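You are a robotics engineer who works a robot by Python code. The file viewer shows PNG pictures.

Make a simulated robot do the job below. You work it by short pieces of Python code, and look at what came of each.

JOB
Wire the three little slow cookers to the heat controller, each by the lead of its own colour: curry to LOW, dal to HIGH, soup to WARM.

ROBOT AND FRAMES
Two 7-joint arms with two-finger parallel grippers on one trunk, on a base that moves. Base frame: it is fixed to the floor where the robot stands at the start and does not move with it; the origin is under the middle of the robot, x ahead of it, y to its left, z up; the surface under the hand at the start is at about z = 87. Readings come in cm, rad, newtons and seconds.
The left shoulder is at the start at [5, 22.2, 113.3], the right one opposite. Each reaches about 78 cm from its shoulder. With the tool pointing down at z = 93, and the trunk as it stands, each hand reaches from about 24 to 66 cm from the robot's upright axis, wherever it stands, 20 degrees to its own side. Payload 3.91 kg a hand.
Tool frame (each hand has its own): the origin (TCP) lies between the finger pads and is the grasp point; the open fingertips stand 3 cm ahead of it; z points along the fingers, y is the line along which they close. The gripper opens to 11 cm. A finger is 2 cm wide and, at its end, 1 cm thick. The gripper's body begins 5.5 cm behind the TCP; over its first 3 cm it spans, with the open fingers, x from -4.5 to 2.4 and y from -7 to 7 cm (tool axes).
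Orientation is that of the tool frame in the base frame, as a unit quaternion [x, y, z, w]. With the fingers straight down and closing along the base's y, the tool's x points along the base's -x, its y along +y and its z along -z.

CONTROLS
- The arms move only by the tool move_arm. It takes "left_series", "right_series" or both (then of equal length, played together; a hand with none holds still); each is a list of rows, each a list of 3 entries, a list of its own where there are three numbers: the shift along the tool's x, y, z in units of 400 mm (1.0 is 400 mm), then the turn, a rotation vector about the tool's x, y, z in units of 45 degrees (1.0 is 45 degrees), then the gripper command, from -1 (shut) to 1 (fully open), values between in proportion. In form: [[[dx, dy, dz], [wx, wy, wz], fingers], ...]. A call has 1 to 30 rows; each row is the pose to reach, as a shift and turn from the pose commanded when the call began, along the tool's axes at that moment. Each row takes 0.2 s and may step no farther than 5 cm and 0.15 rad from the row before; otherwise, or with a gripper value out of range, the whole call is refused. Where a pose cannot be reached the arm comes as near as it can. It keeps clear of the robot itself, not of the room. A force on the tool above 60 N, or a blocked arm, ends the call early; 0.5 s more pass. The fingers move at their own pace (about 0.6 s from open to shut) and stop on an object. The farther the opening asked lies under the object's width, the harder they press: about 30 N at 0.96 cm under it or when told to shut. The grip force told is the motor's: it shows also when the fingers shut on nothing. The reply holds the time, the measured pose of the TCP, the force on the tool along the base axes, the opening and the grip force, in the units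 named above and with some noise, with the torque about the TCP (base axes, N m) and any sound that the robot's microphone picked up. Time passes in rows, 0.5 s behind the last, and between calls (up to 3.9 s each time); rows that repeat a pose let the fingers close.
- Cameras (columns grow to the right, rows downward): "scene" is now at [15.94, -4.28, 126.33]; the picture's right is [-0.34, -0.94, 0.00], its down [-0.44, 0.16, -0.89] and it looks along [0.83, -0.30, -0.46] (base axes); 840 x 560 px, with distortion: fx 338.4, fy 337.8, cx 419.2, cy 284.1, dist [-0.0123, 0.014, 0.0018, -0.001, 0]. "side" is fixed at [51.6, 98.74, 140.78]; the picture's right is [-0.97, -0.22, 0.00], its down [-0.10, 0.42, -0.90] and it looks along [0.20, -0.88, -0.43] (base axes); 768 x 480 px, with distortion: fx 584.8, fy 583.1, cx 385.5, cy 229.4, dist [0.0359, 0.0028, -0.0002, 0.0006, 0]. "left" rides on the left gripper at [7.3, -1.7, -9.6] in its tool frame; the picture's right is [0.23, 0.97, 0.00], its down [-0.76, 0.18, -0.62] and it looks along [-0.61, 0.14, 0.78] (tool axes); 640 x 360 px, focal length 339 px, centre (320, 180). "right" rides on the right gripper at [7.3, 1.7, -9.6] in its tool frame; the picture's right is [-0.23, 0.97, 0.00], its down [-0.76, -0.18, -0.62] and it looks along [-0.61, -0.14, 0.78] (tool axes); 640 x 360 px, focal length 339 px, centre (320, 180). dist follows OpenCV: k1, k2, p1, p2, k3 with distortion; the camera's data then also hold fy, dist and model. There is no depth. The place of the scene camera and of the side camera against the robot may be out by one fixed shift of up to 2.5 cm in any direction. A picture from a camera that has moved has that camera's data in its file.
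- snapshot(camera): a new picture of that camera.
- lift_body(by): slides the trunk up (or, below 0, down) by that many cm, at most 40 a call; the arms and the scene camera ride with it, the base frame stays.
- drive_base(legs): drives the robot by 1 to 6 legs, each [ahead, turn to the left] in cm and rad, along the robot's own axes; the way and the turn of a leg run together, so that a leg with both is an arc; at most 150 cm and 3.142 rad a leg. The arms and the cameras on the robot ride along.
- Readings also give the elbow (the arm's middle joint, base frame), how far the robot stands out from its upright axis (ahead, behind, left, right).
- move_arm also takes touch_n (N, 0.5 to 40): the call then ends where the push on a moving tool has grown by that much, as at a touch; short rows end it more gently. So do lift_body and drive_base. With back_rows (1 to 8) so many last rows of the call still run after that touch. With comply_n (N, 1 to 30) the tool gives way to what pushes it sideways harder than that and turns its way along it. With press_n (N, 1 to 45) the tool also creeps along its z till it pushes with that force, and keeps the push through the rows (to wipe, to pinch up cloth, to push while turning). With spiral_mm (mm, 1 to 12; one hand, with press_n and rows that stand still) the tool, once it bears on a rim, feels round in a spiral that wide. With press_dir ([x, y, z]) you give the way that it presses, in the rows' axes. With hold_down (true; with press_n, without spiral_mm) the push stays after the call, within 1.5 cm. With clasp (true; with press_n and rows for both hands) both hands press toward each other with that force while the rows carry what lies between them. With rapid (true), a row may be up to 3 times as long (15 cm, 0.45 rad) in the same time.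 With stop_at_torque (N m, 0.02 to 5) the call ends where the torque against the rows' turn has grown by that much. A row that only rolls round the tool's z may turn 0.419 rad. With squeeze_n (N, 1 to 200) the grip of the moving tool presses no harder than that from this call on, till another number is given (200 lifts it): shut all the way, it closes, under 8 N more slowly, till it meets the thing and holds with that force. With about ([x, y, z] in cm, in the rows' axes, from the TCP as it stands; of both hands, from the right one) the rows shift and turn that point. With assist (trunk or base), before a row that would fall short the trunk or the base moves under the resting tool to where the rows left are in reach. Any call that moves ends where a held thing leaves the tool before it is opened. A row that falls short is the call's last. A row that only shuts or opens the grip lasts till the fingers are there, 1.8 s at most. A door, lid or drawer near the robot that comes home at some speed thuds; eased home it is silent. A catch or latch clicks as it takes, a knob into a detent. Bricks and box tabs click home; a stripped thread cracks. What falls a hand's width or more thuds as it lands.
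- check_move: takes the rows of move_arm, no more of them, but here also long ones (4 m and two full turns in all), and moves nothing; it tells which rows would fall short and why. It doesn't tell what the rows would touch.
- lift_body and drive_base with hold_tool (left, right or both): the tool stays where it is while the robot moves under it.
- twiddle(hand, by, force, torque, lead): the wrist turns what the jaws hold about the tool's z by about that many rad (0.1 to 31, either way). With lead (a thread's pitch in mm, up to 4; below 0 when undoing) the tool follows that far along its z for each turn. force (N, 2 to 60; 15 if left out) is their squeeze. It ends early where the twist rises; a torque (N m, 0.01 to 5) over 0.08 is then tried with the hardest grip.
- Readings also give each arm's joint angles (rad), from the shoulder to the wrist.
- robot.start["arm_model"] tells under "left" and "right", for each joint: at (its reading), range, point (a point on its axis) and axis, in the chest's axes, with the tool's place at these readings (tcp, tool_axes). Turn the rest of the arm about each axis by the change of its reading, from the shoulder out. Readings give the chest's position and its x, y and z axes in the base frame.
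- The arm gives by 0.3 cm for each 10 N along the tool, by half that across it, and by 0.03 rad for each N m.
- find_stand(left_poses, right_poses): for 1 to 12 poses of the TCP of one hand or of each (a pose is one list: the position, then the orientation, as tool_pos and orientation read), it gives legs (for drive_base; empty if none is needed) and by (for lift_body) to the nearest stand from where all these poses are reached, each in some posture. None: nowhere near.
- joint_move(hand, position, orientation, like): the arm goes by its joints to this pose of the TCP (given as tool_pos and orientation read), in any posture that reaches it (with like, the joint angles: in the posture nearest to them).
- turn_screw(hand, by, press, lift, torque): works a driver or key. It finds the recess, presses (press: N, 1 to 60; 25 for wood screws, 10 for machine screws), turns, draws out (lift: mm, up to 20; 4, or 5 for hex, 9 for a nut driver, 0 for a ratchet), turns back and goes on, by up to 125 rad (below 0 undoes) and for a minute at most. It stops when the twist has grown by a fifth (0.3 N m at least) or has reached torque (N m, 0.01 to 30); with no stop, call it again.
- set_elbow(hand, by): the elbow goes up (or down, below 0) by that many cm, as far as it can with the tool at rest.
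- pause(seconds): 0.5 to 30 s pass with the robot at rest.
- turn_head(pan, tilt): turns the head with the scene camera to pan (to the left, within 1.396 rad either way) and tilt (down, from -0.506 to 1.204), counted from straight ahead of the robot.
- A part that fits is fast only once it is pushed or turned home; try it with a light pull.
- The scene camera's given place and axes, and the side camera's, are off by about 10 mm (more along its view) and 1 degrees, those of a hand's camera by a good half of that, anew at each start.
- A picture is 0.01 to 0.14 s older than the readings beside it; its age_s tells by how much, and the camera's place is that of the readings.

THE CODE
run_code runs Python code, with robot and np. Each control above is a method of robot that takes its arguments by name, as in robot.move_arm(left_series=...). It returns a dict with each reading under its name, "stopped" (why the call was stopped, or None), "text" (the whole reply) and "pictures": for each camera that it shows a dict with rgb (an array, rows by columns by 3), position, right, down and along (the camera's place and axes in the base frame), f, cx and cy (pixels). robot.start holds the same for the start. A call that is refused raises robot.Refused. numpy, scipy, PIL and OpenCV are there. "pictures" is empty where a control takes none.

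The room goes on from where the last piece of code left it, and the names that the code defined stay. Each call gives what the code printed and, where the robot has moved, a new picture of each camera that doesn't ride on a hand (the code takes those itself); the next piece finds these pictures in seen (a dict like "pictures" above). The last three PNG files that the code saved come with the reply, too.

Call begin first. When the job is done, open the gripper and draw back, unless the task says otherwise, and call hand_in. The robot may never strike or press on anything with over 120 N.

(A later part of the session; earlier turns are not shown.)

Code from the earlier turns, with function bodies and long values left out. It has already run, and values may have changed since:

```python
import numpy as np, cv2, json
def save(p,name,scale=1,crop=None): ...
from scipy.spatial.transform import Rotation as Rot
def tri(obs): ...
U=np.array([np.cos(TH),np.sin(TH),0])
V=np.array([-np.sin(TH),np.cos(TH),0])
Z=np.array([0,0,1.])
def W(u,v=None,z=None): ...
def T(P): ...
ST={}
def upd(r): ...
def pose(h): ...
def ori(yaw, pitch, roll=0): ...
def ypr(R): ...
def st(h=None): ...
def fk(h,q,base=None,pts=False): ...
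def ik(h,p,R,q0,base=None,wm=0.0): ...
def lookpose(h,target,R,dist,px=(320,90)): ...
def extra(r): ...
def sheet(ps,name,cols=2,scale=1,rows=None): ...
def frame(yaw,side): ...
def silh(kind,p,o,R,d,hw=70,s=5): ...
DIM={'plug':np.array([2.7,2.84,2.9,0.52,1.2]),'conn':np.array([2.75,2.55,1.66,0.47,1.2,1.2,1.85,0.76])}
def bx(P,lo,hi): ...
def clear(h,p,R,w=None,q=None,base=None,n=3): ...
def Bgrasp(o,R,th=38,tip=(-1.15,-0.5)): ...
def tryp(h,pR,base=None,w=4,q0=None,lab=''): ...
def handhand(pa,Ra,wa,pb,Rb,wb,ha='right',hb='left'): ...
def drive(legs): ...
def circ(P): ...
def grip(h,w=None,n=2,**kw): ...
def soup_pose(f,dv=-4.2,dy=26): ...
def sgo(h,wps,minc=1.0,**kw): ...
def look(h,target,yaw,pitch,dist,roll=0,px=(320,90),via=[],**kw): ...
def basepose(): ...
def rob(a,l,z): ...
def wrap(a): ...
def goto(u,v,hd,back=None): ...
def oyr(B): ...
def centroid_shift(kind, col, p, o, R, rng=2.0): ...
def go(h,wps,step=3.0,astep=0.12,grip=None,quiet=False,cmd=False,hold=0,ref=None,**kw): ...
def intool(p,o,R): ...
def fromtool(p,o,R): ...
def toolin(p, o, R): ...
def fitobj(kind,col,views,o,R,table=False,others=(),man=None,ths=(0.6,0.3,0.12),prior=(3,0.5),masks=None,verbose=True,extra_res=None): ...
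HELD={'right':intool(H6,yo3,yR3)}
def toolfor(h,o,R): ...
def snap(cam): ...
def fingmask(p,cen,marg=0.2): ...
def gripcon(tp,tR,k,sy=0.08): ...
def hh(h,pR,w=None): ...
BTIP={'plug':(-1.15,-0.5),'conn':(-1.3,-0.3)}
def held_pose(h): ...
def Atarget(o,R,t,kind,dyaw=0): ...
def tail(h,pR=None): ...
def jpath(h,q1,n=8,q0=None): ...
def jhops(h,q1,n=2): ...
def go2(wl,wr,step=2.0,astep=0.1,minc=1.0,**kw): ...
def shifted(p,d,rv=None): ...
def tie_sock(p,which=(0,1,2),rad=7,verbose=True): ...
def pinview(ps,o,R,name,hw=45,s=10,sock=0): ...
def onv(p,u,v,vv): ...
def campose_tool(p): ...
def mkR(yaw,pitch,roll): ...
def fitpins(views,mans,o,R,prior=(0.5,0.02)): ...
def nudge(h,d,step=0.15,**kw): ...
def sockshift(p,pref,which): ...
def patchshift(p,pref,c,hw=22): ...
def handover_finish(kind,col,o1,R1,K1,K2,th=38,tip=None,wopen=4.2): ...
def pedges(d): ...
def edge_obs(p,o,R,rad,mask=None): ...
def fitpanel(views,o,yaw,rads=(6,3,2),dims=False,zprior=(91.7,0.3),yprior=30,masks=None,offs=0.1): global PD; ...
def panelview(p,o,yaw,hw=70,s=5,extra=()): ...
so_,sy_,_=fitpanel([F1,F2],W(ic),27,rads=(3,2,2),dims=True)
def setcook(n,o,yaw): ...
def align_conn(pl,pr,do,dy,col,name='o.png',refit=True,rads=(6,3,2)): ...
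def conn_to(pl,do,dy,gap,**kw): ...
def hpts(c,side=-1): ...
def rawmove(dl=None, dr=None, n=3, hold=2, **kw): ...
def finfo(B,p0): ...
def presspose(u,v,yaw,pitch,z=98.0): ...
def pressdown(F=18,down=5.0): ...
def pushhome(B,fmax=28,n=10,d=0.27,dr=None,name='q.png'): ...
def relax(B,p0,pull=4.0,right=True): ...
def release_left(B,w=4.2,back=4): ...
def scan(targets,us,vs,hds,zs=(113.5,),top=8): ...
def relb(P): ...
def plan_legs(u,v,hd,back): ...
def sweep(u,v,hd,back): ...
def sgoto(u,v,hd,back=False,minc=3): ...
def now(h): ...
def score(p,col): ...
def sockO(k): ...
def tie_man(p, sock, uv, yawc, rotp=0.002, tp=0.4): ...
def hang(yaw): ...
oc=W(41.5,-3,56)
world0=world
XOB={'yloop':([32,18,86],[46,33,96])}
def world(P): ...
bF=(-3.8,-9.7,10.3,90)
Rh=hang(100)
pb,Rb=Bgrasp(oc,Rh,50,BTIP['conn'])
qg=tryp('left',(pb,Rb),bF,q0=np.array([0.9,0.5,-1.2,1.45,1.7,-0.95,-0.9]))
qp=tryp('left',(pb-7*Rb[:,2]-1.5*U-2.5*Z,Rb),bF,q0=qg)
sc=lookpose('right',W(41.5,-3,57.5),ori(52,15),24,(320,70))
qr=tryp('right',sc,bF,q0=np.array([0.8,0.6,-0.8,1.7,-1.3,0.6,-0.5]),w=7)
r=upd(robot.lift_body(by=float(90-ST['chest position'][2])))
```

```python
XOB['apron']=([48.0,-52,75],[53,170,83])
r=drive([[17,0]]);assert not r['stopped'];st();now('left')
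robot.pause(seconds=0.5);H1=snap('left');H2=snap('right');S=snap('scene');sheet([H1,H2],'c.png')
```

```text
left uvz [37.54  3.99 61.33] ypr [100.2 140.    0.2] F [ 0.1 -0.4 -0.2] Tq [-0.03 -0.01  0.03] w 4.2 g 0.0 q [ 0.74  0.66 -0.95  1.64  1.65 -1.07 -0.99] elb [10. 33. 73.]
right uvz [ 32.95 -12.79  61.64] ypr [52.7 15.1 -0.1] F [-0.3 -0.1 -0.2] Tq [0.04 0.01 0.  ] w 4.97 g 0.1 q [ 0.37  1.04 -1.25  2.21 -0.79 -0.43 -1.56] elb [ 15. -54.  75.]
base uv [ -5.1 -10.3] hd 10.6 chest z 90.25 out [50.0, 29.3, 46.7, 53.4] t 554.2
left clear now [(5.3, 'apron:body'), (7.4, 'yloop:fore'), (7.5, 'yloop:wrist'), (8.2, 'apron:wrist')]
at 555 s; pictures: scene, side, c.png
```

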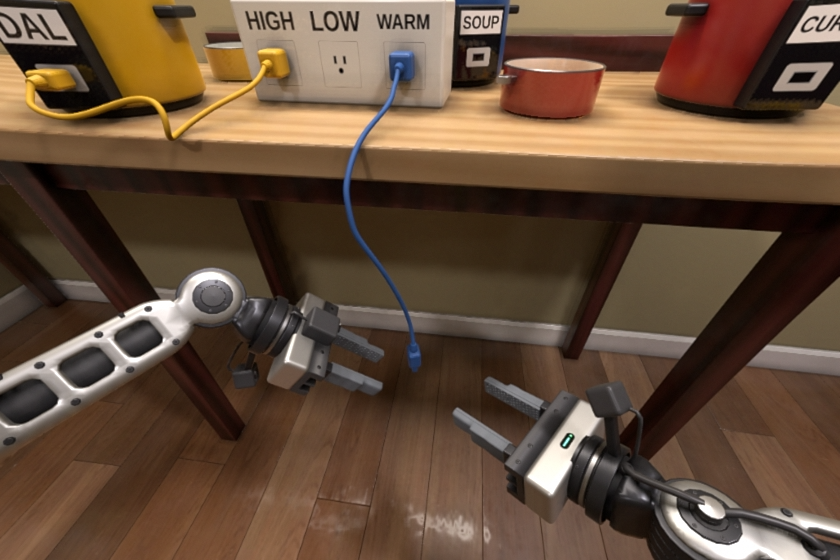

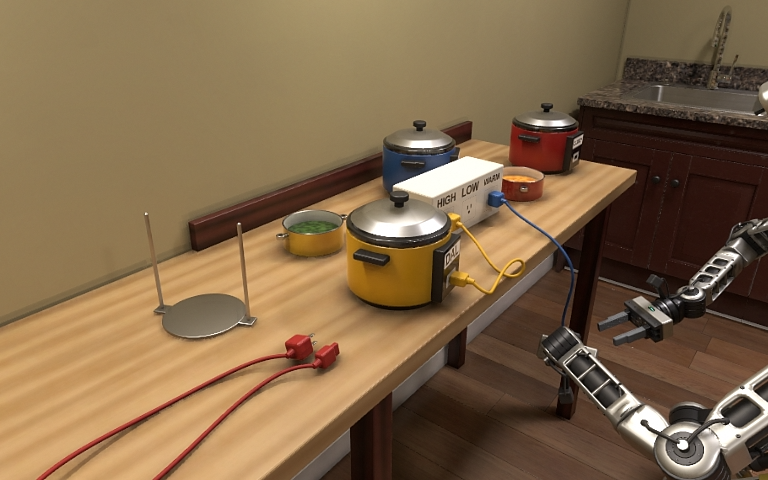

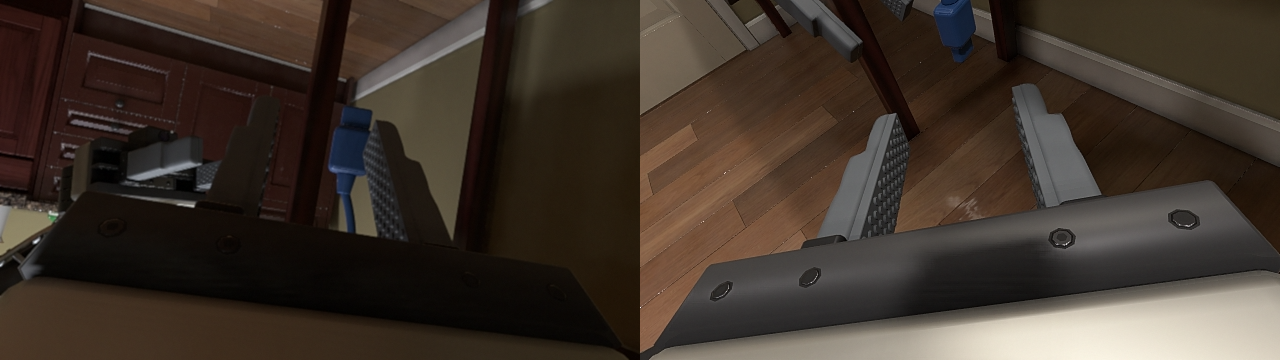

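```python
Pc,e=tri([(H1,350,148),(H2,315,20)]);Pn,e2=tri([(H1,355,112),(H2,323,56)]);print(T(Pc),e,T(Pn),e2)
sgo('right',[lookpose('right',Pc,ori(52,15),21,(320,70))],step=1.5)
x=(Pn-Pc)/np.linalg.norm(Pn-Pc);zc=hang(100)[:,2];zc=zc-x*(zc@x);zc/=np.linalg.norm(zc);Rh=np.stack([x,np.cross(zc,x),zc],1);oc=Pc+1.3*x
pb,Rb=Bgrasp(oc,Rh,50,BTIP['conn']);print(T(pb),ypr(Rb),hh('left',(pb,Rb)))
sgo('left',[(pb-5.5*Rb[:,2],Rb)],step=1)
robot.pause(seconds=0.5);H1=snap('left');H2=snap('right')
ms=[fingmask(p,oc-1.3*Rh[:,0]) for p in(H1,H2)]
oc,Rh=fitobj('conn','blue',[H1,H2],oc,Rh,prior=(1,0.3),masks=ms)
sheet([silh('conn',p,oc,Rh,DIM['conn'],64,6) for p in(H1,H2)],'k.png');sheet([H1,H2],'c.png');print(T(Rh[:,0]),T(Rh[:,2]))
```

```text
[41.123 -2.229 59.564] [0.08, 0.08] [41.01  -2.438 57.208] [0.1, 0.1]
path right err 0.00 margin 0.33 [(13.8, 'apron:body'), (14.1, 'apron:cam'), (15.0, 'table:cam'), (15.2, 'apron:fin')] qend [ 0.52  0.94 -1.33  2.15 -0.65 -0.49 -1.65]
right uvz [ 35.   -10.11  62.17] ypr [52.2 15.2  0.1] F [-0.7  0.1  0.6] Tq [-0.01  0.03  0.03] w 4.97 g 0.1 q [ 0.5   0.95 -1.31  2.16 -0.64 -0.48 -1.68] elb [ 18. -52.  74.]
[40.86  -0.099 61.326] [100.  144.6  -3.6] (np.float64(4.43), np.float64(8.57))
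path left err 0.00 margin 0.83 [(1.7, 'apron:body'), (4.7, 'apron:fore'), (4.7, 'apron:wrist'), (5.3, 'table:fore')] qend [ 0.79  0.6  -0.87  1.51  1.75 -1.18 -1.02]
left uvz [40.13  4.23 64.58] ypr [100.  144.7  -3.5] F [-0.5 -0.6  0.4] Tq [ 0.02 -0.01 -0.01] w 4.2 g 0.0 q [ 0.8   0.6  -0.9   1.52  1.77 -1.16 -1.02] elb [12. 32. 74.]
conn at [41.18 -2.3  58.46] yaw/pitch/roll [-92.1  88.3 160.7] n 276 rms 0.050 off [0.09 0.   0.03]
[-0.001 -0.03  -1.   ] [-0.297  0.955 -0.028]
at 558 s; pictures: scene, side, k.png, c.png
```

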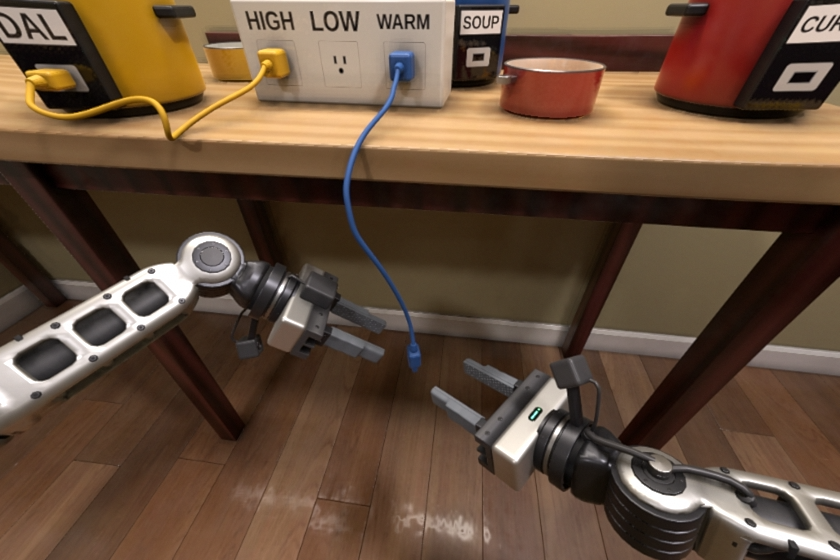

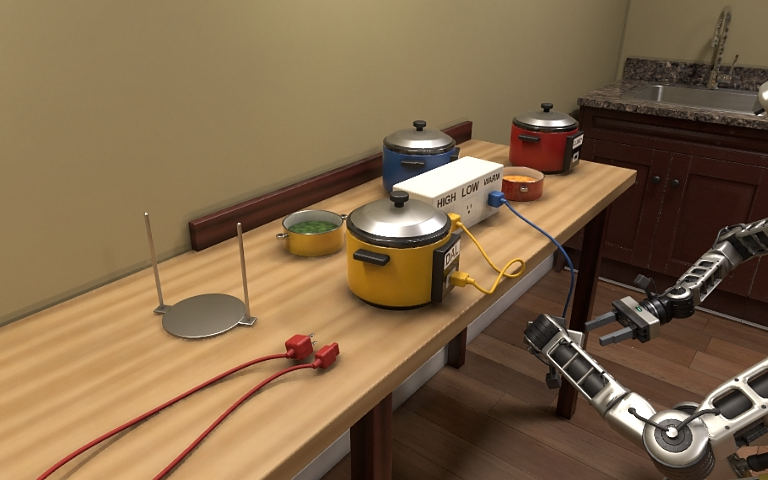

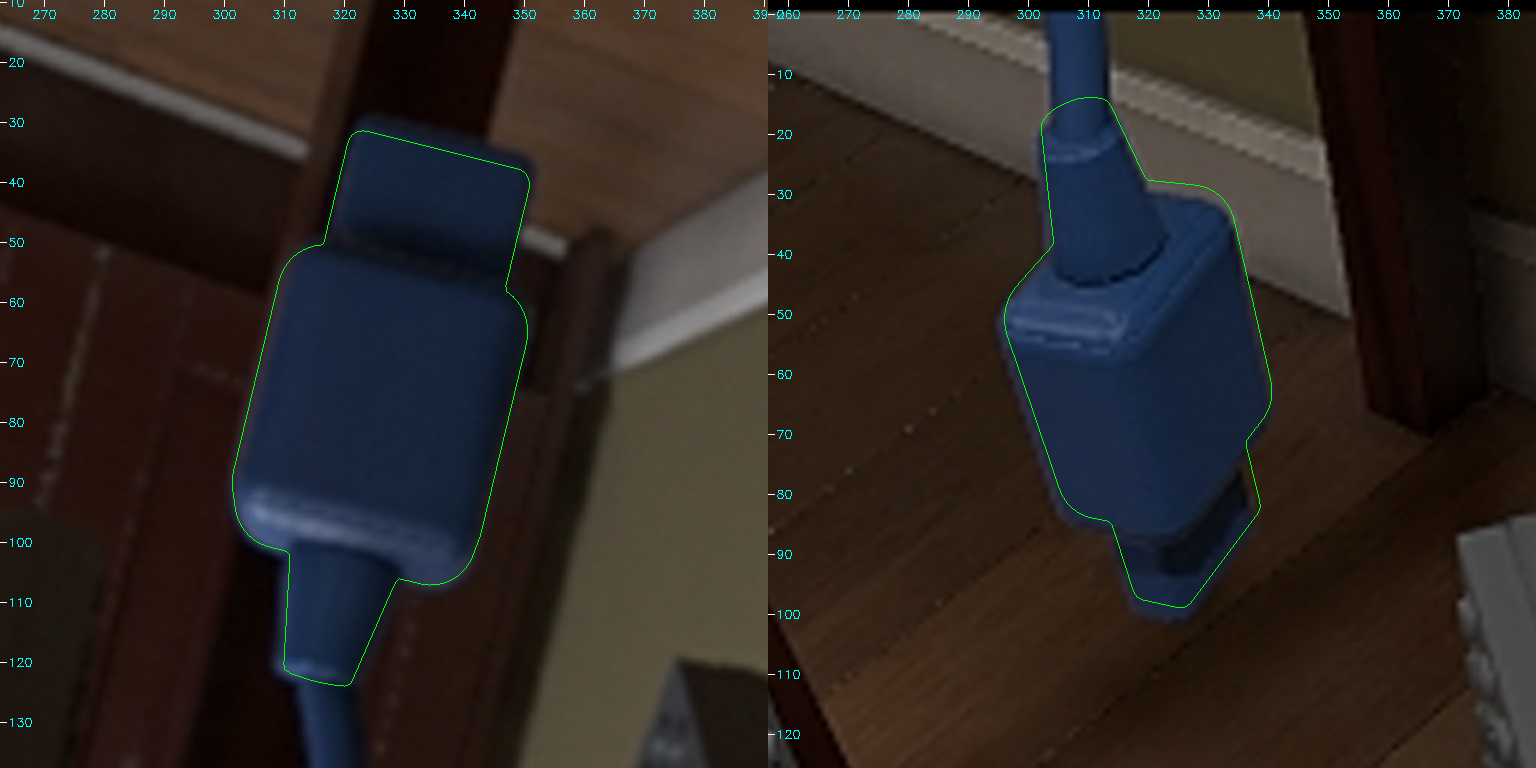

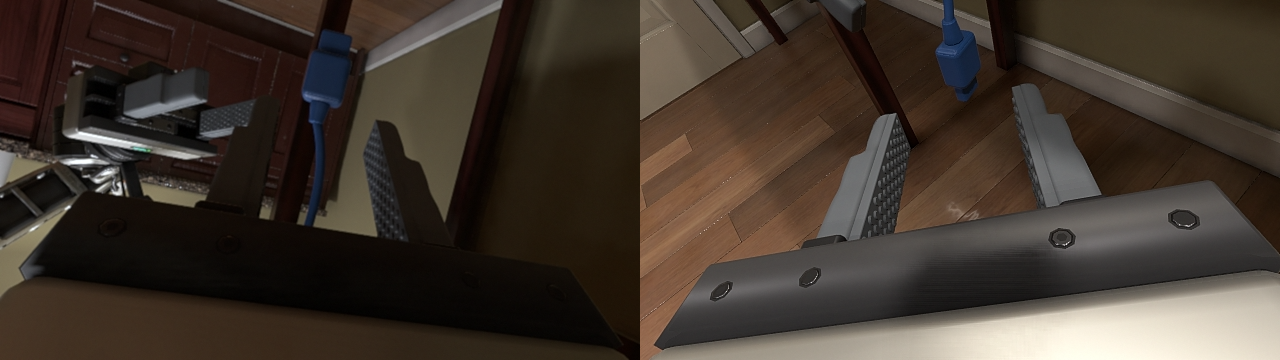

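```python
print(T(so_),sy_)
for th in (42,46,50,55):
    for gap in (0,4):
        Bs=frame(sy_,0);pR=Bgrasp(so_-gap*Bs[:,0],Bs,th,BTIP['conn']);print(th,gap,clear('left',*pR,2.3,n=4),clear('left',*pR,4,n=2))
pb,Rb=Bgrasp(oc,Rh,48,BTIP['conn'])
go('left',[(pb-2.2*Rb[:,2],Rb)],ref=campose_tool(H1),step=0.6,touch_n=3)
robot.pause(seconds=1.5);H3=snap('left');H4=snap('right')
ms=[fingmask(p,oc-1.3*Rh[:,0]) for p in(H3,H4)]
oc2,Rh2=fitobj('conn','blue',[H3,H4],oc,Rh,prior=(1,0.2),masks=ms)
sheet([silh('conn',p,oc2,Rh2,DIM['conn'],64,6) for p in(H3,H4)],'k.png');print(T(Rh2[:,0]),T(Rh2[:,2]))
```

```text
[74.776 -7.805 91.753] 27.200146653474818
42 0 [(0.6, 'soup:fin'), (1.0, 'ctrl:body'), (1.3, 'rbowl:body'), (2.8, 'rbowl:fin')] [(0.6, 'soup:fin'), (1.0, 'ctrl:body')]
42 4 [(0.4, 'rbowl:fin'), (1.3, 'rbowl:body'), (2.6, 'ctrl:body'), (3.6, 'table:fin')] [(0.3, 'rbowl:fin'), (1.3, 'rbowl:body')]
46 0 [(0.6, 'soup:fin'), (1.0, 'ctrl:body'), (1.9, 'rbowl:body'), (2.9, 'ctrl:fin')] [(0.6, 'soup:fin'), (1.0, 'ctrl:body')]
46 4 [(0.6, 'rbowl:fin'), (1.9, 'rbowl:body'), (2.5, 'ctrl:body'), (3.7, 'table:fin')] [(0.5, 'rbowl:fin'), (1.9, 'rbowl:body')]
50 0 [(0.5, 'soup:fin'), (0.8, 'ctrl:body'), (2.6, 'rbowl:body'), (2.8, 'ctrl:fin')] [(0.5, 'soup:fin'), (0.8, 'ctrl:body')]
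50 4 [(0.8, 'rbowl:fin'), (2.4, 'ctrl:body'), (2.6, 'rbowl:body'), (3.7, 'table:fin')] [(0.7, 'rbowl:fin'), (2.4, 'ctrl:body')]
55 0 [(0.5, 'soup:fin'), (0.8, 'ctrl:body'), (2.7, 'ctrl:fin'), (3.3, 'rbowl:body')] [(0.5, 'soup:fin'), (0.8, 'ctrl:body')]
55 4 [(1.1, 'rbowl:fin'), (2.4, 'ctrl:body'), (3.3, 'rbowl:body'), (3.8, 'table:fin')] [(1.0, 'rbowl:fin'), (2.4, 'ctrl:body')]
left uvz [40.12  1.16 63.03] ypr [106.8 139.8  -0.7] F [0.5 0.6 0.1] Tq [-0.03 -0.    0.  ] w 4.2 g 0.0 q [ 0.8   0.58 -0.98  1.64  1.53 -1.02 -0.77] elb [12. 31. 73.]
conn at [41.11 -2.29 58.44] yaw/pitch/roll [-91.4  88.3 158.8] n 278 rms 0.057 off [ 0.03  0.05 -0.01]
[-0.001 -0.03  -1.   ] [-0.338  0.941 -0.028]
at 561 s; pictures: scene, side, k.png
```

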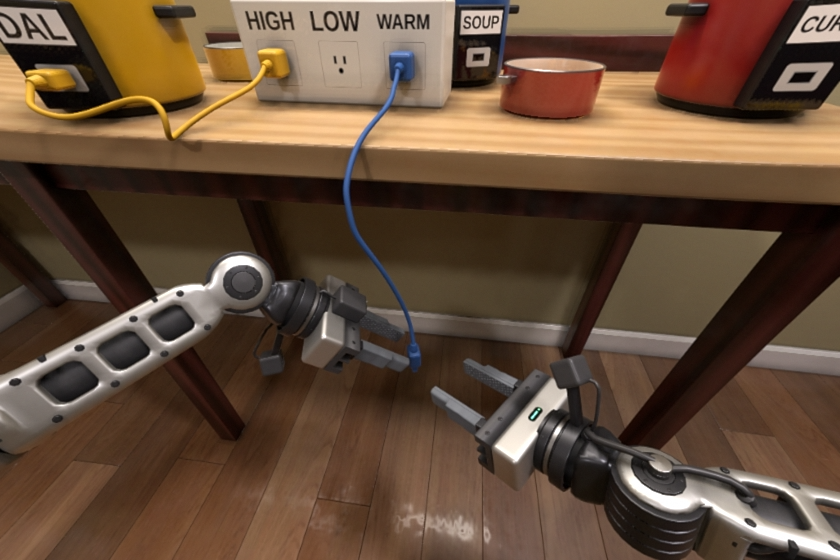

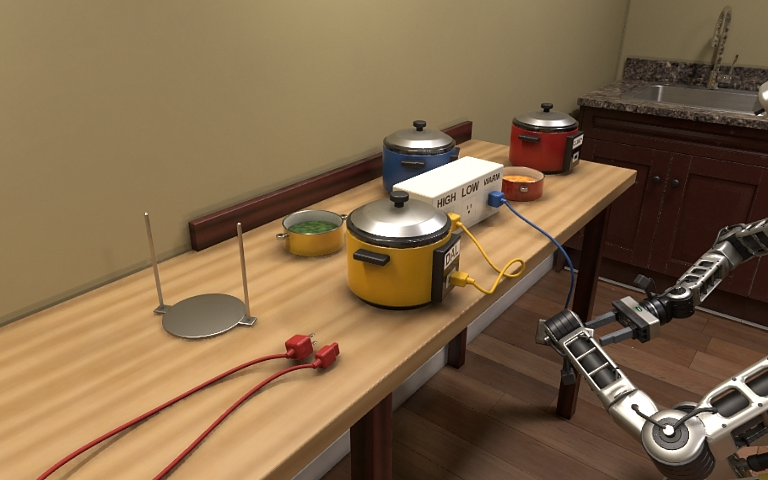

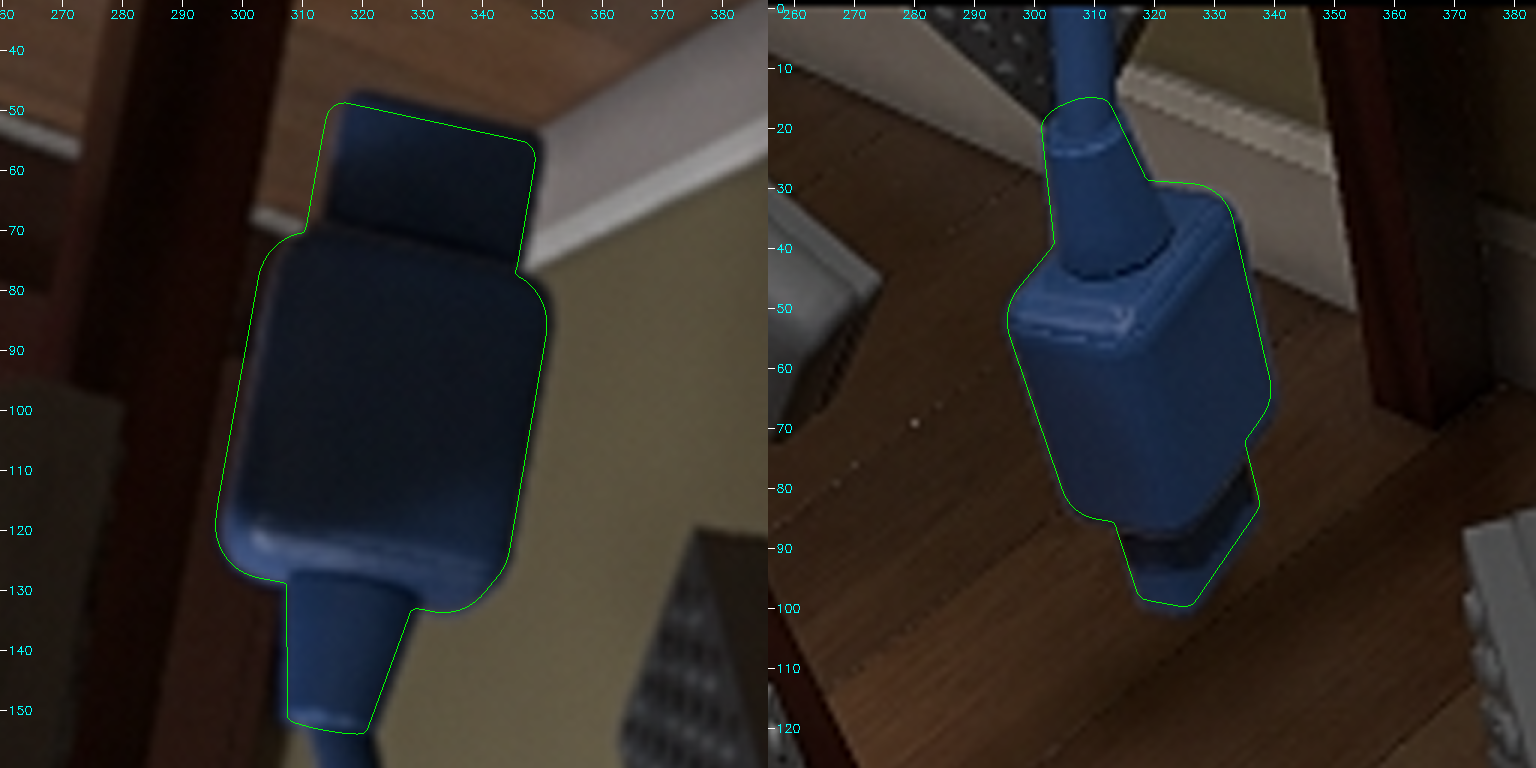

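```python
pb,Rb=Bgrasp(oc2,Rh2,48,(-1.3,-0.35))
r=go('left',[(pb,Rb)],ref=campose_tool(H3),step=0.5,touch_n=3)
grip('left',2.9,3);robot.pause(seconds=0.5);H5=snap('left');H6=snap('right')
grip('left',None,3);st('left');robot.pause(seconds=0.5);H7=snap('left');H8=snap('right')
ms=[fingmask(p,oc2-1.3*Rh2[:,0]) for p in(H7,H8)]
oc3,Rh3=fitobj('conn','blue',[H7,H8],oc2,Rh2,prior=(0.5,0.05),masks=ms,ths=(0.3,0.15),extra_res=gripcon(*campose_tool(H7),1,0.15))
print(toolin(H7,oc3,Rh3));HELD['left']=intool(H7,oc3,Rh3)
sheet([silh('conn',p,oc3,Rh3,DIM['conn'],64,6) for p in(H7,H8)],'k.png')
```

```text
left uvz [40.35 -0.53 61.63] ypr [110.1 139.5  -0.7] F [-0.5 -0.5 -0.3] Tq [-0.02 -0.01 -0.04] w 4.2 g 0.0 q [ 0.78  0.55 -1.01  1.64  1.43 -0.96 -0.68] elb [12. 30. 72.]
left uvz [40.36 -0.52 61.63] ypr [110.1 139.5  -0.7] F [ 0.5 -0.2 -0.1] Tq [0.03 0.   0.01] w 2.28 g 29.6 q [ 0.78  0.55 -1.01  1.64  1.43 -0.96 -0.68] elb [12. 30. 72.]
conn at [41.23 -2.27 58.58] yaw/pitch/roll [-79.8  86.7 170.2] n 96 rms 0.065 off [ 0.04  0.01 -0.  ]
(array([-1.188,  0.188, -0.49 ]), array([[ 0.721, -0.   ,  0.693],
       [-0.   , -1.   , -0.001],
       [ 0.693,  0.   , -0.721]]))
at 566 s; pictures: scene, side, k.png
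```

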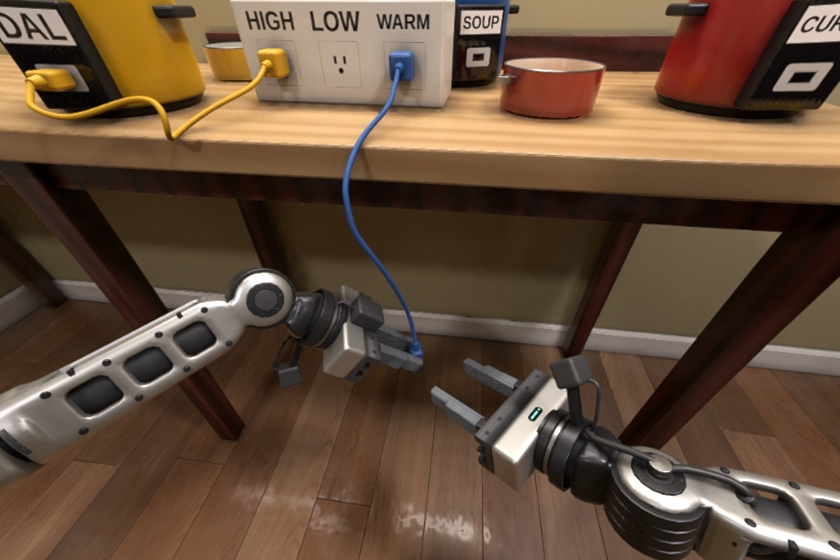

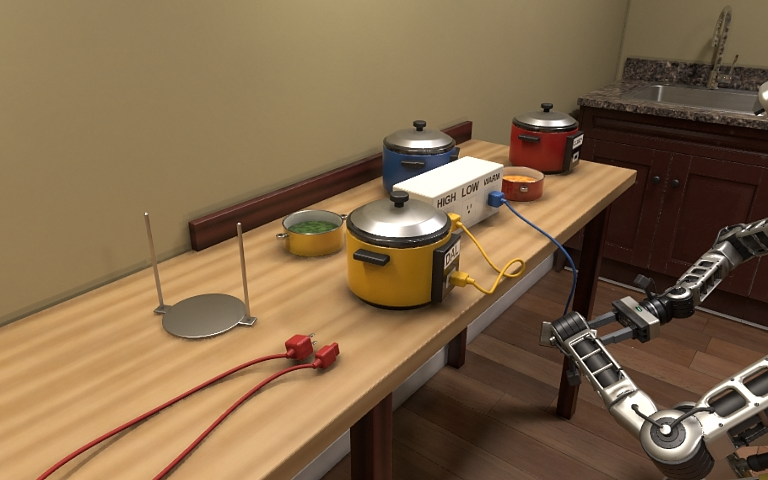

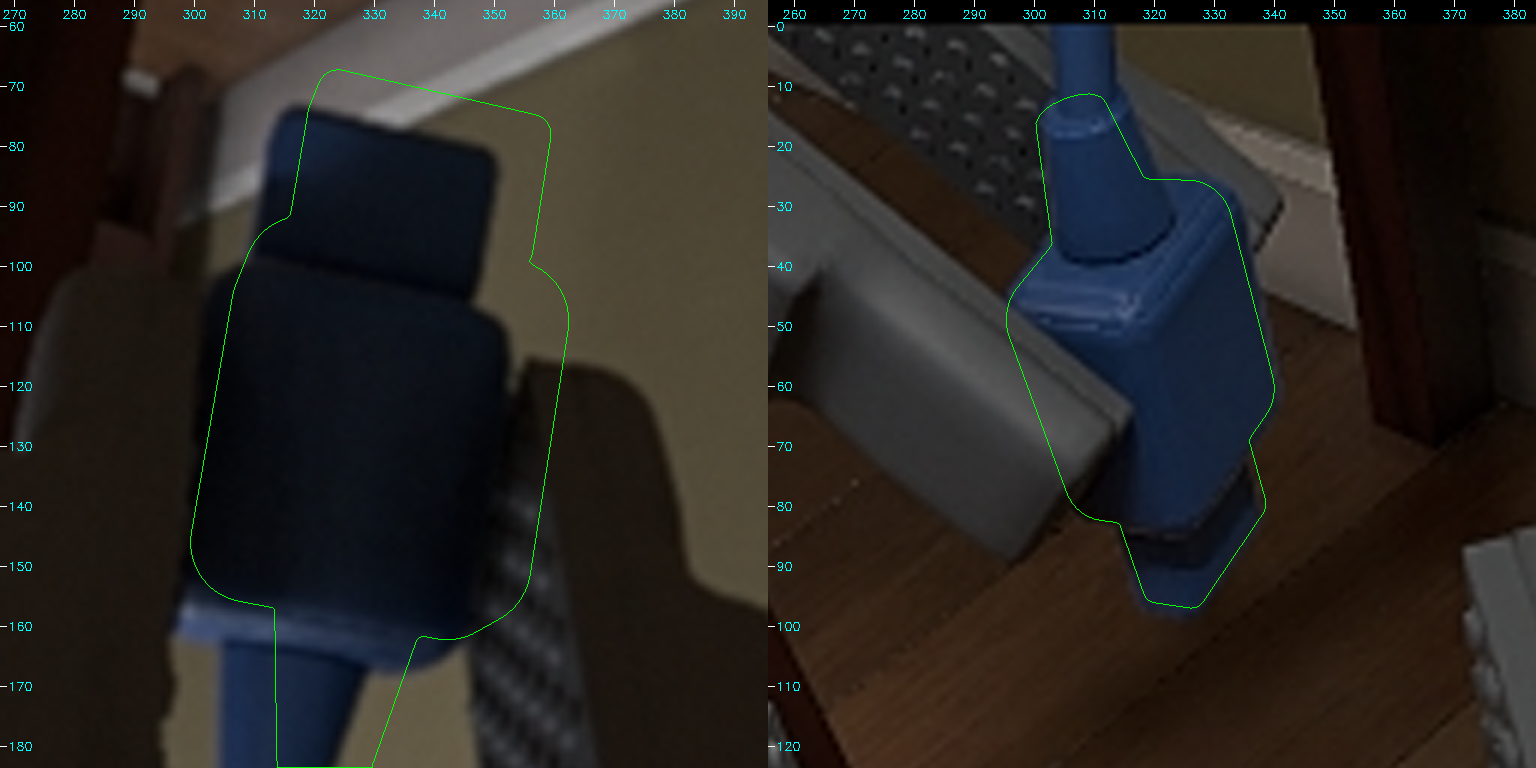

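```python
a,B=HELD['left'];Rg=Rot.from_euler('y',0).as_matrix()
o_,R_=intool(H7,oc2,Rh2);o_=o_-0.25*R_[:,0];o_[1]=0;HELD['left']=(o_,B)
p,R=pose('right');sgo('right',[(p-10*V-2*U+4*Z,R)],step=3)
p,R=pose('left');print(hh('left',(p-5*U-4*V+8*Z,R)));sgo('left',[(p-5*U-4*V+8*Z,R)],step=1.5,touch_n=4)
r=drive([[-7,0]]);assert not r['stopped'];st()
u,v,hd=basepose()
for z in (95,100,105,110,115):
    b=(u,v,hd,z)
    print(z,[clear(h,*fk(h,np.array(ST[h+'_joint angles']),b),None,np.array(ST[h+'_joint angles']),b,1) for h in('left','right')])
```

```text
path right err 0.00 margin 0.17 [(13.4, 'apron:body'), (13.5, 'apron:fin'), (14.3, 'apron:cam'), (14.6, 'table:cam')] qend [ 0.18  1.36 -0.99  2.35 -1.04 -0.32 -1.19]
right uvz [ 33.05 -20.06  65.9 ] ypr [52.2 15.2 -0. ] F [ 0.1  0.4 -1. ] Tq [-0.04  0.01  0.02] w 4.97 g 0.0 q [ 0.2   1.37 -1.01  2.34 -1.07 -0.33 -1.15] elb [ 11. -59.  83.]
(np.float64(8.06), np.float64(14.82))
path left err 0.00 margin 0.54 [(3.0, 'yloop:fore'), (4.2, 'apron:body'), (4.9, 'yloop:wrist'), (5.8, 'table:body')] qend [ 0.95  0.62 -1.13  1.97  1.34 -0.95 -0.25]
left uvz [35.41 -4.62 69.48] ypr [110.1 139.4  -0.6] F [-0.1  0.5 -0.6] Tq [-0.01  0.03 -0.01] w 2.28 g 30.0 q [ 0.87  0.57 -1.02  1.96  1.3  -1.04 -0.28] elb [13. 31. 74.]
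left uvz [28.7  -5.74 69.48] ypr [110.2 139.4  -0.6] F [ 0.2 -0.1 -0.4] Tq [0.   0.   0.02] w 2.28 g 29.6 q [ 0.87  0.57 -1.02  1.96  1.3  -1.04 -0.29] elb [ 6. 29. 74.]
right uvz [ 26.45 -21.49  65.98] ypr [52.1 15.1  0. ] F [-0.4 -0.4  0.7] Tq [ 0.   -0.03  0.03] w 4.97 g 0.0 q [ 0.2   1.37 -1.01  2.34 -1.07 -0.33 -1.15] elb [  5. -60.  83.]
base uv [-12.  -11.3] hd 10.2 chest z 90.34 out [45.9, 29.3, 43.9, 57.6] t 572.7
95 [[(7.7, 'yloop:fore')], [(17.7, 'apron:fin')]]
100 [[(7.7, 'yloop:fore')], [(16.1, 'table:fin')]]
105 [[(7.7, 'yloop:fore')], [(14.6, 'table:fin')]]
110 [[(8.4, 'yloop:fore')], [(14.5, 'table:fin')]]
115 [[(10.3, 'yloop:body')], [(14.9, 'table:fin')]]
at 573 s; pictures: scene, side
```

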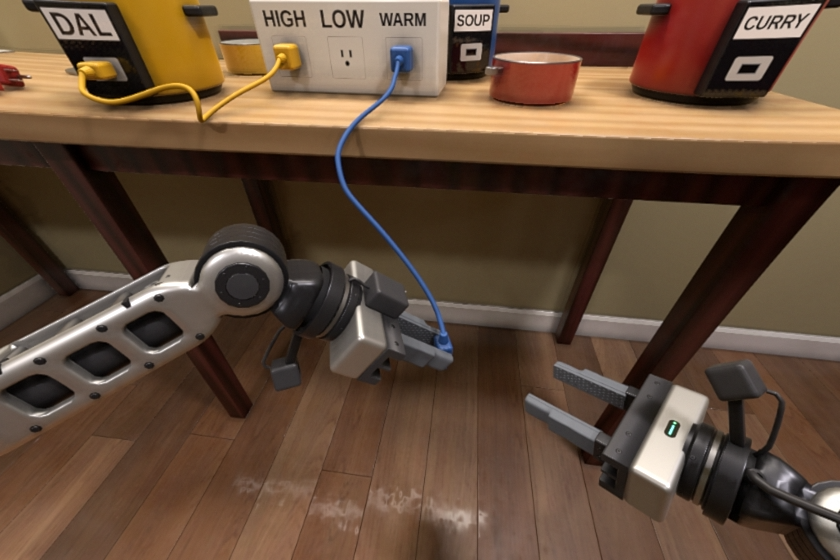

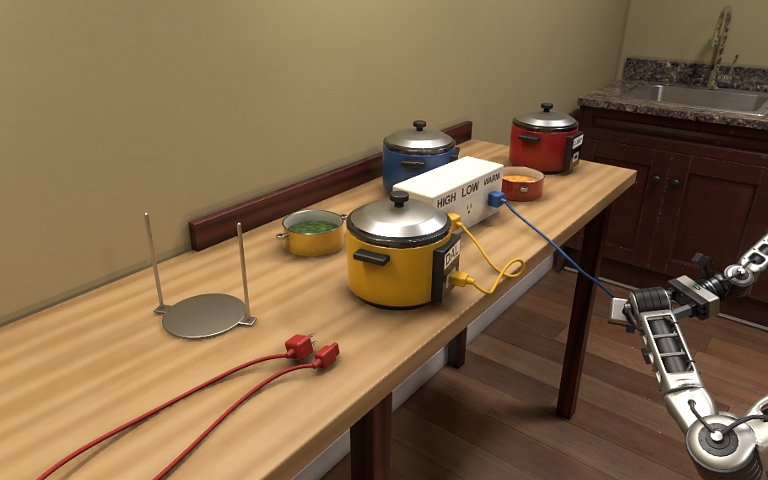

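```python
r=upd(robot.lift_body(by=25.0,touch_n=5));print(r['stopped'],extra(r));assert not r['stopped']
upd(robot.turn_head(pan=-0.1,tilt=0.65));st()
p,R=pose('right');sgo('right',[(W(36,-30,112),ori(70,35))],step=3)
tp=toolfor('left',W(42,-7,104),frame(-10,0))
q1=tryp('left',tp,q0=np.array([1.43,0.6,-1.2,2.0,1.0,-1.36,-2.0]))
q0=np.array(ST['left_joint angles'])
for s in np.linspace(0,1,7):
    p,R=fk('left',q0+(q1-q0)*s);a,B=HELD['left'];print(T(p+R@a).round(1),'nose',T((R@B)[:,0]).round(2),ypr(R),hh('left',(p,R)),clear('left',p,R,None,q0+(q1-q0)*s,n=1))
```

```text
None []
left uvz [28.74 -5.74 94.44] ypr [110.2 139.4  -0.6] F [ 0.7 -0.4 -0.5] Tq [-0.    0.03  0.  ] w 2.28 g 29.5 q [ 0.87  0.57 -1.02  1.96  1.3  -1.04 -0.28] elb [ 7. 29. 99.]
right uvz [ 26.37 -21.38  90.9 ] ypr [52.1 15.1  0. ] F [-0.4 -0.3 -0.5] Tq [-0.02 -0.01 -0.03] w 4.97 g 0.0 q [ 0.2   1.37 -1.02  2.34 -1.07 -0.33 -1.16] elb [  5. -60. 108.]
base uv [-12.  -11.3] hd 10.2 chest z 115.11 out [45.9, 29.3, 43.9, 57.6] t 589.9
path right err 0.01 margin 0.14 [(14.1, 'table:fin'), (15.9, 'table:body'), (18.3, 'apron:fin'), (20.2, 'apron:body')] qend [ 1.12  1.42 -0.81  1.93 -1.01  1.06 -0.6 ]
right uvz [ 36.13 -30.19 111.93] ypr [69.9 35.  -0. ] F [ 0.5  0.  -0.2] Tq [-0.04  0.03 -0.02] w 4.97 g 0.0 q [-0.12  2.31 -0.13  1.94  0.24  0.72 -1.6 ] elb [  6. -53. 135.]
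 left [ 38.9  -6.5 105.6] [-10.   46.1   0. ] q [ 1.74  0.29 -1.62  1.78  1.01 -1.24 -1.88] err 0.00 m 0.70 elb [ 16.  23. 120.] [(16.3, 'table:fin'), (19.4, 'yloop:body'), (19.9, 'ctrl:fin')]
[29.3 -7.8 91.5] nose [ 0.01 -0.06 -1.  ] [109.6 139.5  -0.7] (np.float64(23.88), np.float64(23.86)) [(10.5, 'yloop:body')]
[31.2 -8.5 92.7] nose [ 0.29  0.09 -0.95] [ 95.1 133.7  17.1] (np.float64(20.85), np.float64(20.85)) [(10.6, 'yloop:cam')]
[33.2 -8.8 94.1] nose [ 0.55  0.18 -0.81] [ 75.5 121.9  31.2] (np.float64(16.99), np.float64(16.99)) [(11.4, 'yloop:cam')]
[35.4 -8.8 95.9] nose [ 0.77  0.19 -0.6 ] [49.1 97.3 37.6] (np.float64(14.39), np.float64(14.39)) [(13.6, 'table:fin')]
[37.6 -8.6 98. ] nose [ 0.92  0.12 -0.37] [22.1 69.  33. ] (np.float64(13.31), np.float64(13.31)) [(13.3, 'table:fin')]
[ 39.8  -7.9 100.7] nose [ 0.99 -0.01 -0.15] [ 2.4 53.9 19.1] (np.float64(13.47), np.float64(13.46)) [(14.2, 'table:fin')]
[ 42.  -7. 104.] nose [ 0.98 -0.17 -0.  ] [-10.   46.1   0. ] (np.float64(13.28), np.float64(13.28)) [(16.4, 'table:fin')]
at 594 s; pictures: scene, side
```

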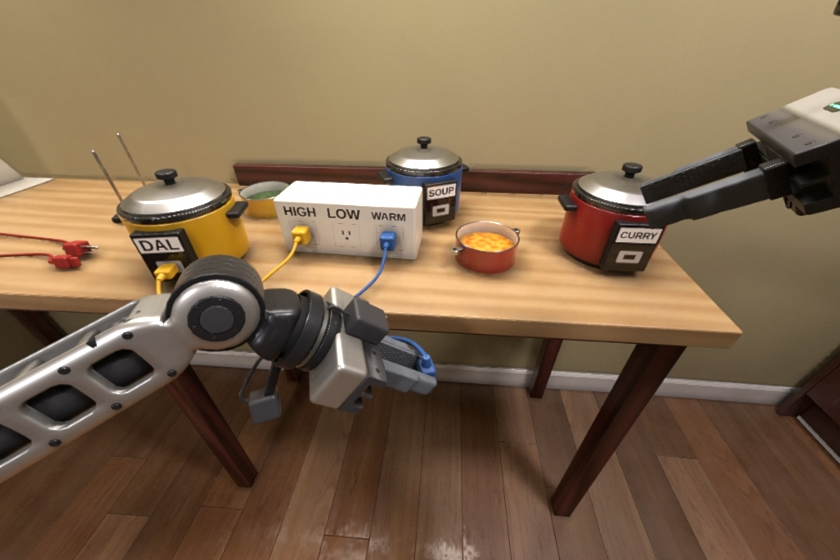

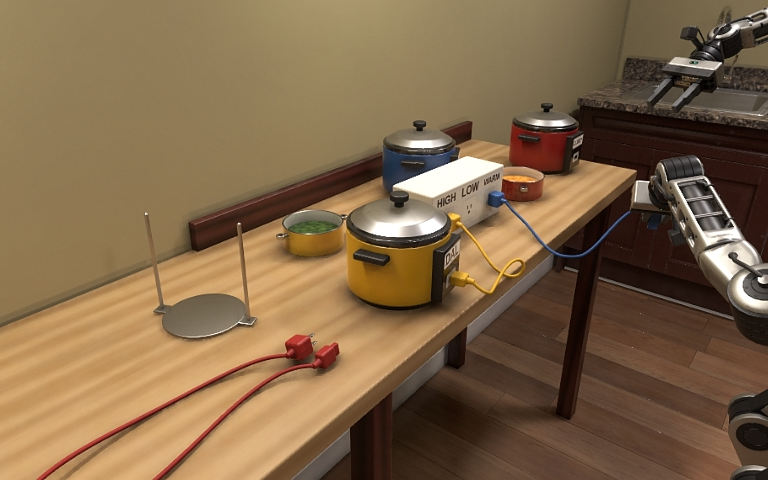

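```python
p,R=pose('right');q,e,m=ik('right',W(40,-32,112),ori(70,40),np.array([1.48,0.9,-1.05,1.74,-1.3,1.36,-0.35]));print(q.round(2),e,m);jpath('right',q,5)
r=jhops('right',q,2)
ims=[];im2=[]
for s in (0.25,0.5,0.75,1):
    p,R=fk('left',q0+(q1-q0)*s)
    sgo('left',[(p,R)],step=1.5,astep=0.09,touch_n=5);ims.append(snap('scene')['rgb'][150:450,230:560]);im2.append(snap('side')['rgb'][60:360,438:768])
sheet(ims+im2,'a.png',4,1.3);save(snap('left'),'c.png',1.5)
```

```text
[ 1.4   1.32 -1.06  1.73 -1.04  1.2  -0.66] 0.0011759192885787417 0.7878100758254367
[ 36. -31. 112.] [69.5 35.   0.1] [(22.7, 'curry:body')] (np.float64(24.41), np.float64(24.41)) 
[ 35. -37. 114.] [64.9 29.9 -0.5] [(24.0, 'curry:fin')] (np.float64(30.9), np.float64(30.89)) 
[ 35. -40. 113.] [65.  27.9 -3.4] [(23.3, 'curry:fin')] (np.float64(32.18), np.float64(32.2)) 
[ 37. -37. 111.] [68.  30.9 -4.4] [(21.3, 'curry:fin')] (np.float64(29.73), np.float64(30.1)) 
[ 40. -32. 112.] [70. 40. -0.] [(19.5, 'curry:body')] (np.float64(26.98), np.float64(26.98)) 
>> None []
right uvz [ 35.   -39.57 112.7 ] ypr [64.9 28.  -3.4] F [-0.6 -1.1  0.5] Tq [ 0.01 -0.03  0.01] w 4.97 g 0.0 q [ 0.68  1.82 -0.64  1.83 -0.41  0.96 -1.13] elb [  0. -61. 121.]
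>> None []
right uvz [ 40.1  -31.93 112.29] ypr [70.1 39.8  0.2] F [-0.6  1.4 -0.4] Tq [0.01 0.   0.04] w 4.97 g 0.0 q [ 1.32  1.32 -0.97  1.73 -1.06  1.22 -0.65] elb [ 12. -58. 114.]
path left err 0.00 margin 0.56 [(10.5, 'yloop:cam'), (11.2, 'yloop:fore'), (11.6, 'yloop:body'), (12.7, 'yloop:wrist')] qend [ 1.17  0.53 -1.27  1.92  1.27 -1.02 -0.66]
left uvz [30.9  -7.38 96.88] ypr [ 86.1 128.8  24.3] F [ 0.  -0.3 -0.2] Tq [-0.    0.03 -0.06] w 2.28 g 30.2 q [ 1.05  0.48 -1.12  1.9   1.22 -1.13 -0.71] elb [ 11.  28. 103.]
path left err 0.00 margin 0.61 [(11.1, 'yloop:cam'), (12.9, 'yloop:fore'), (13.7, 'table:fin'), (16.1, 'yloop:upper')] qend [ 1.36  0.45 -1.39  1.87  1.18 -1.09 -1.06]
left uvz [33.14 -8.09 99.01] ypr [48.6 96.8 37.9] F [-0.5 -0.3  0.1] Tq [-0.03  0.01  0.02] w 2.28 g 29.8 q [ 1.23  0.41 -1.24  1.87  1.11 -1.2  -1.12] elb [ 13.  26. 107.]
path left err 0.00 margin 0.65 [(13.7, 'table:fin'), (15.3, 'yloop:fore'), (16.4, 'yloop:cam'), (16.6, 'yloop:upper')] qend [ 1.56  0.37 -1.51  1.82  1.1  -1.16 -1.47]
left uvz [ 36.2   -7.67 101.96] ypr [11.3 60.  27.1] F [-0.   0.8 -0.9] Tq [ 0.02 -0.01  0.03] w 2.28 g 30.2 q [ 1.42  0.34 -1.36  1.82  1.03 -1.27 -1.54] elb [ 16.  25. 112.]
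path left err 0.00 margin 0.69 [(14.4, 'table:fin'), (18.4, 'yloop:fore'), (19.3, 'apron:fin'), (19.3, 'yloop:upper')] qend [ 1.75  0.29 -1.63  1.78  1.02 -1.23 -1.87]
left uvz [ 38.8   -6.42 105.94] ypr [-9.7 46.   0.1] F [ 0.3 -0.5 -1. ] Tq [0.01 0.04 0.02] w 2.28 g 29.9 q [ 1.62  0.28 -1.49  1.78  0.94 -1.34 -1.94] elb [ 17.  23. 117.]
at 608 s; pictures: scene, side, a.png, c.png
```

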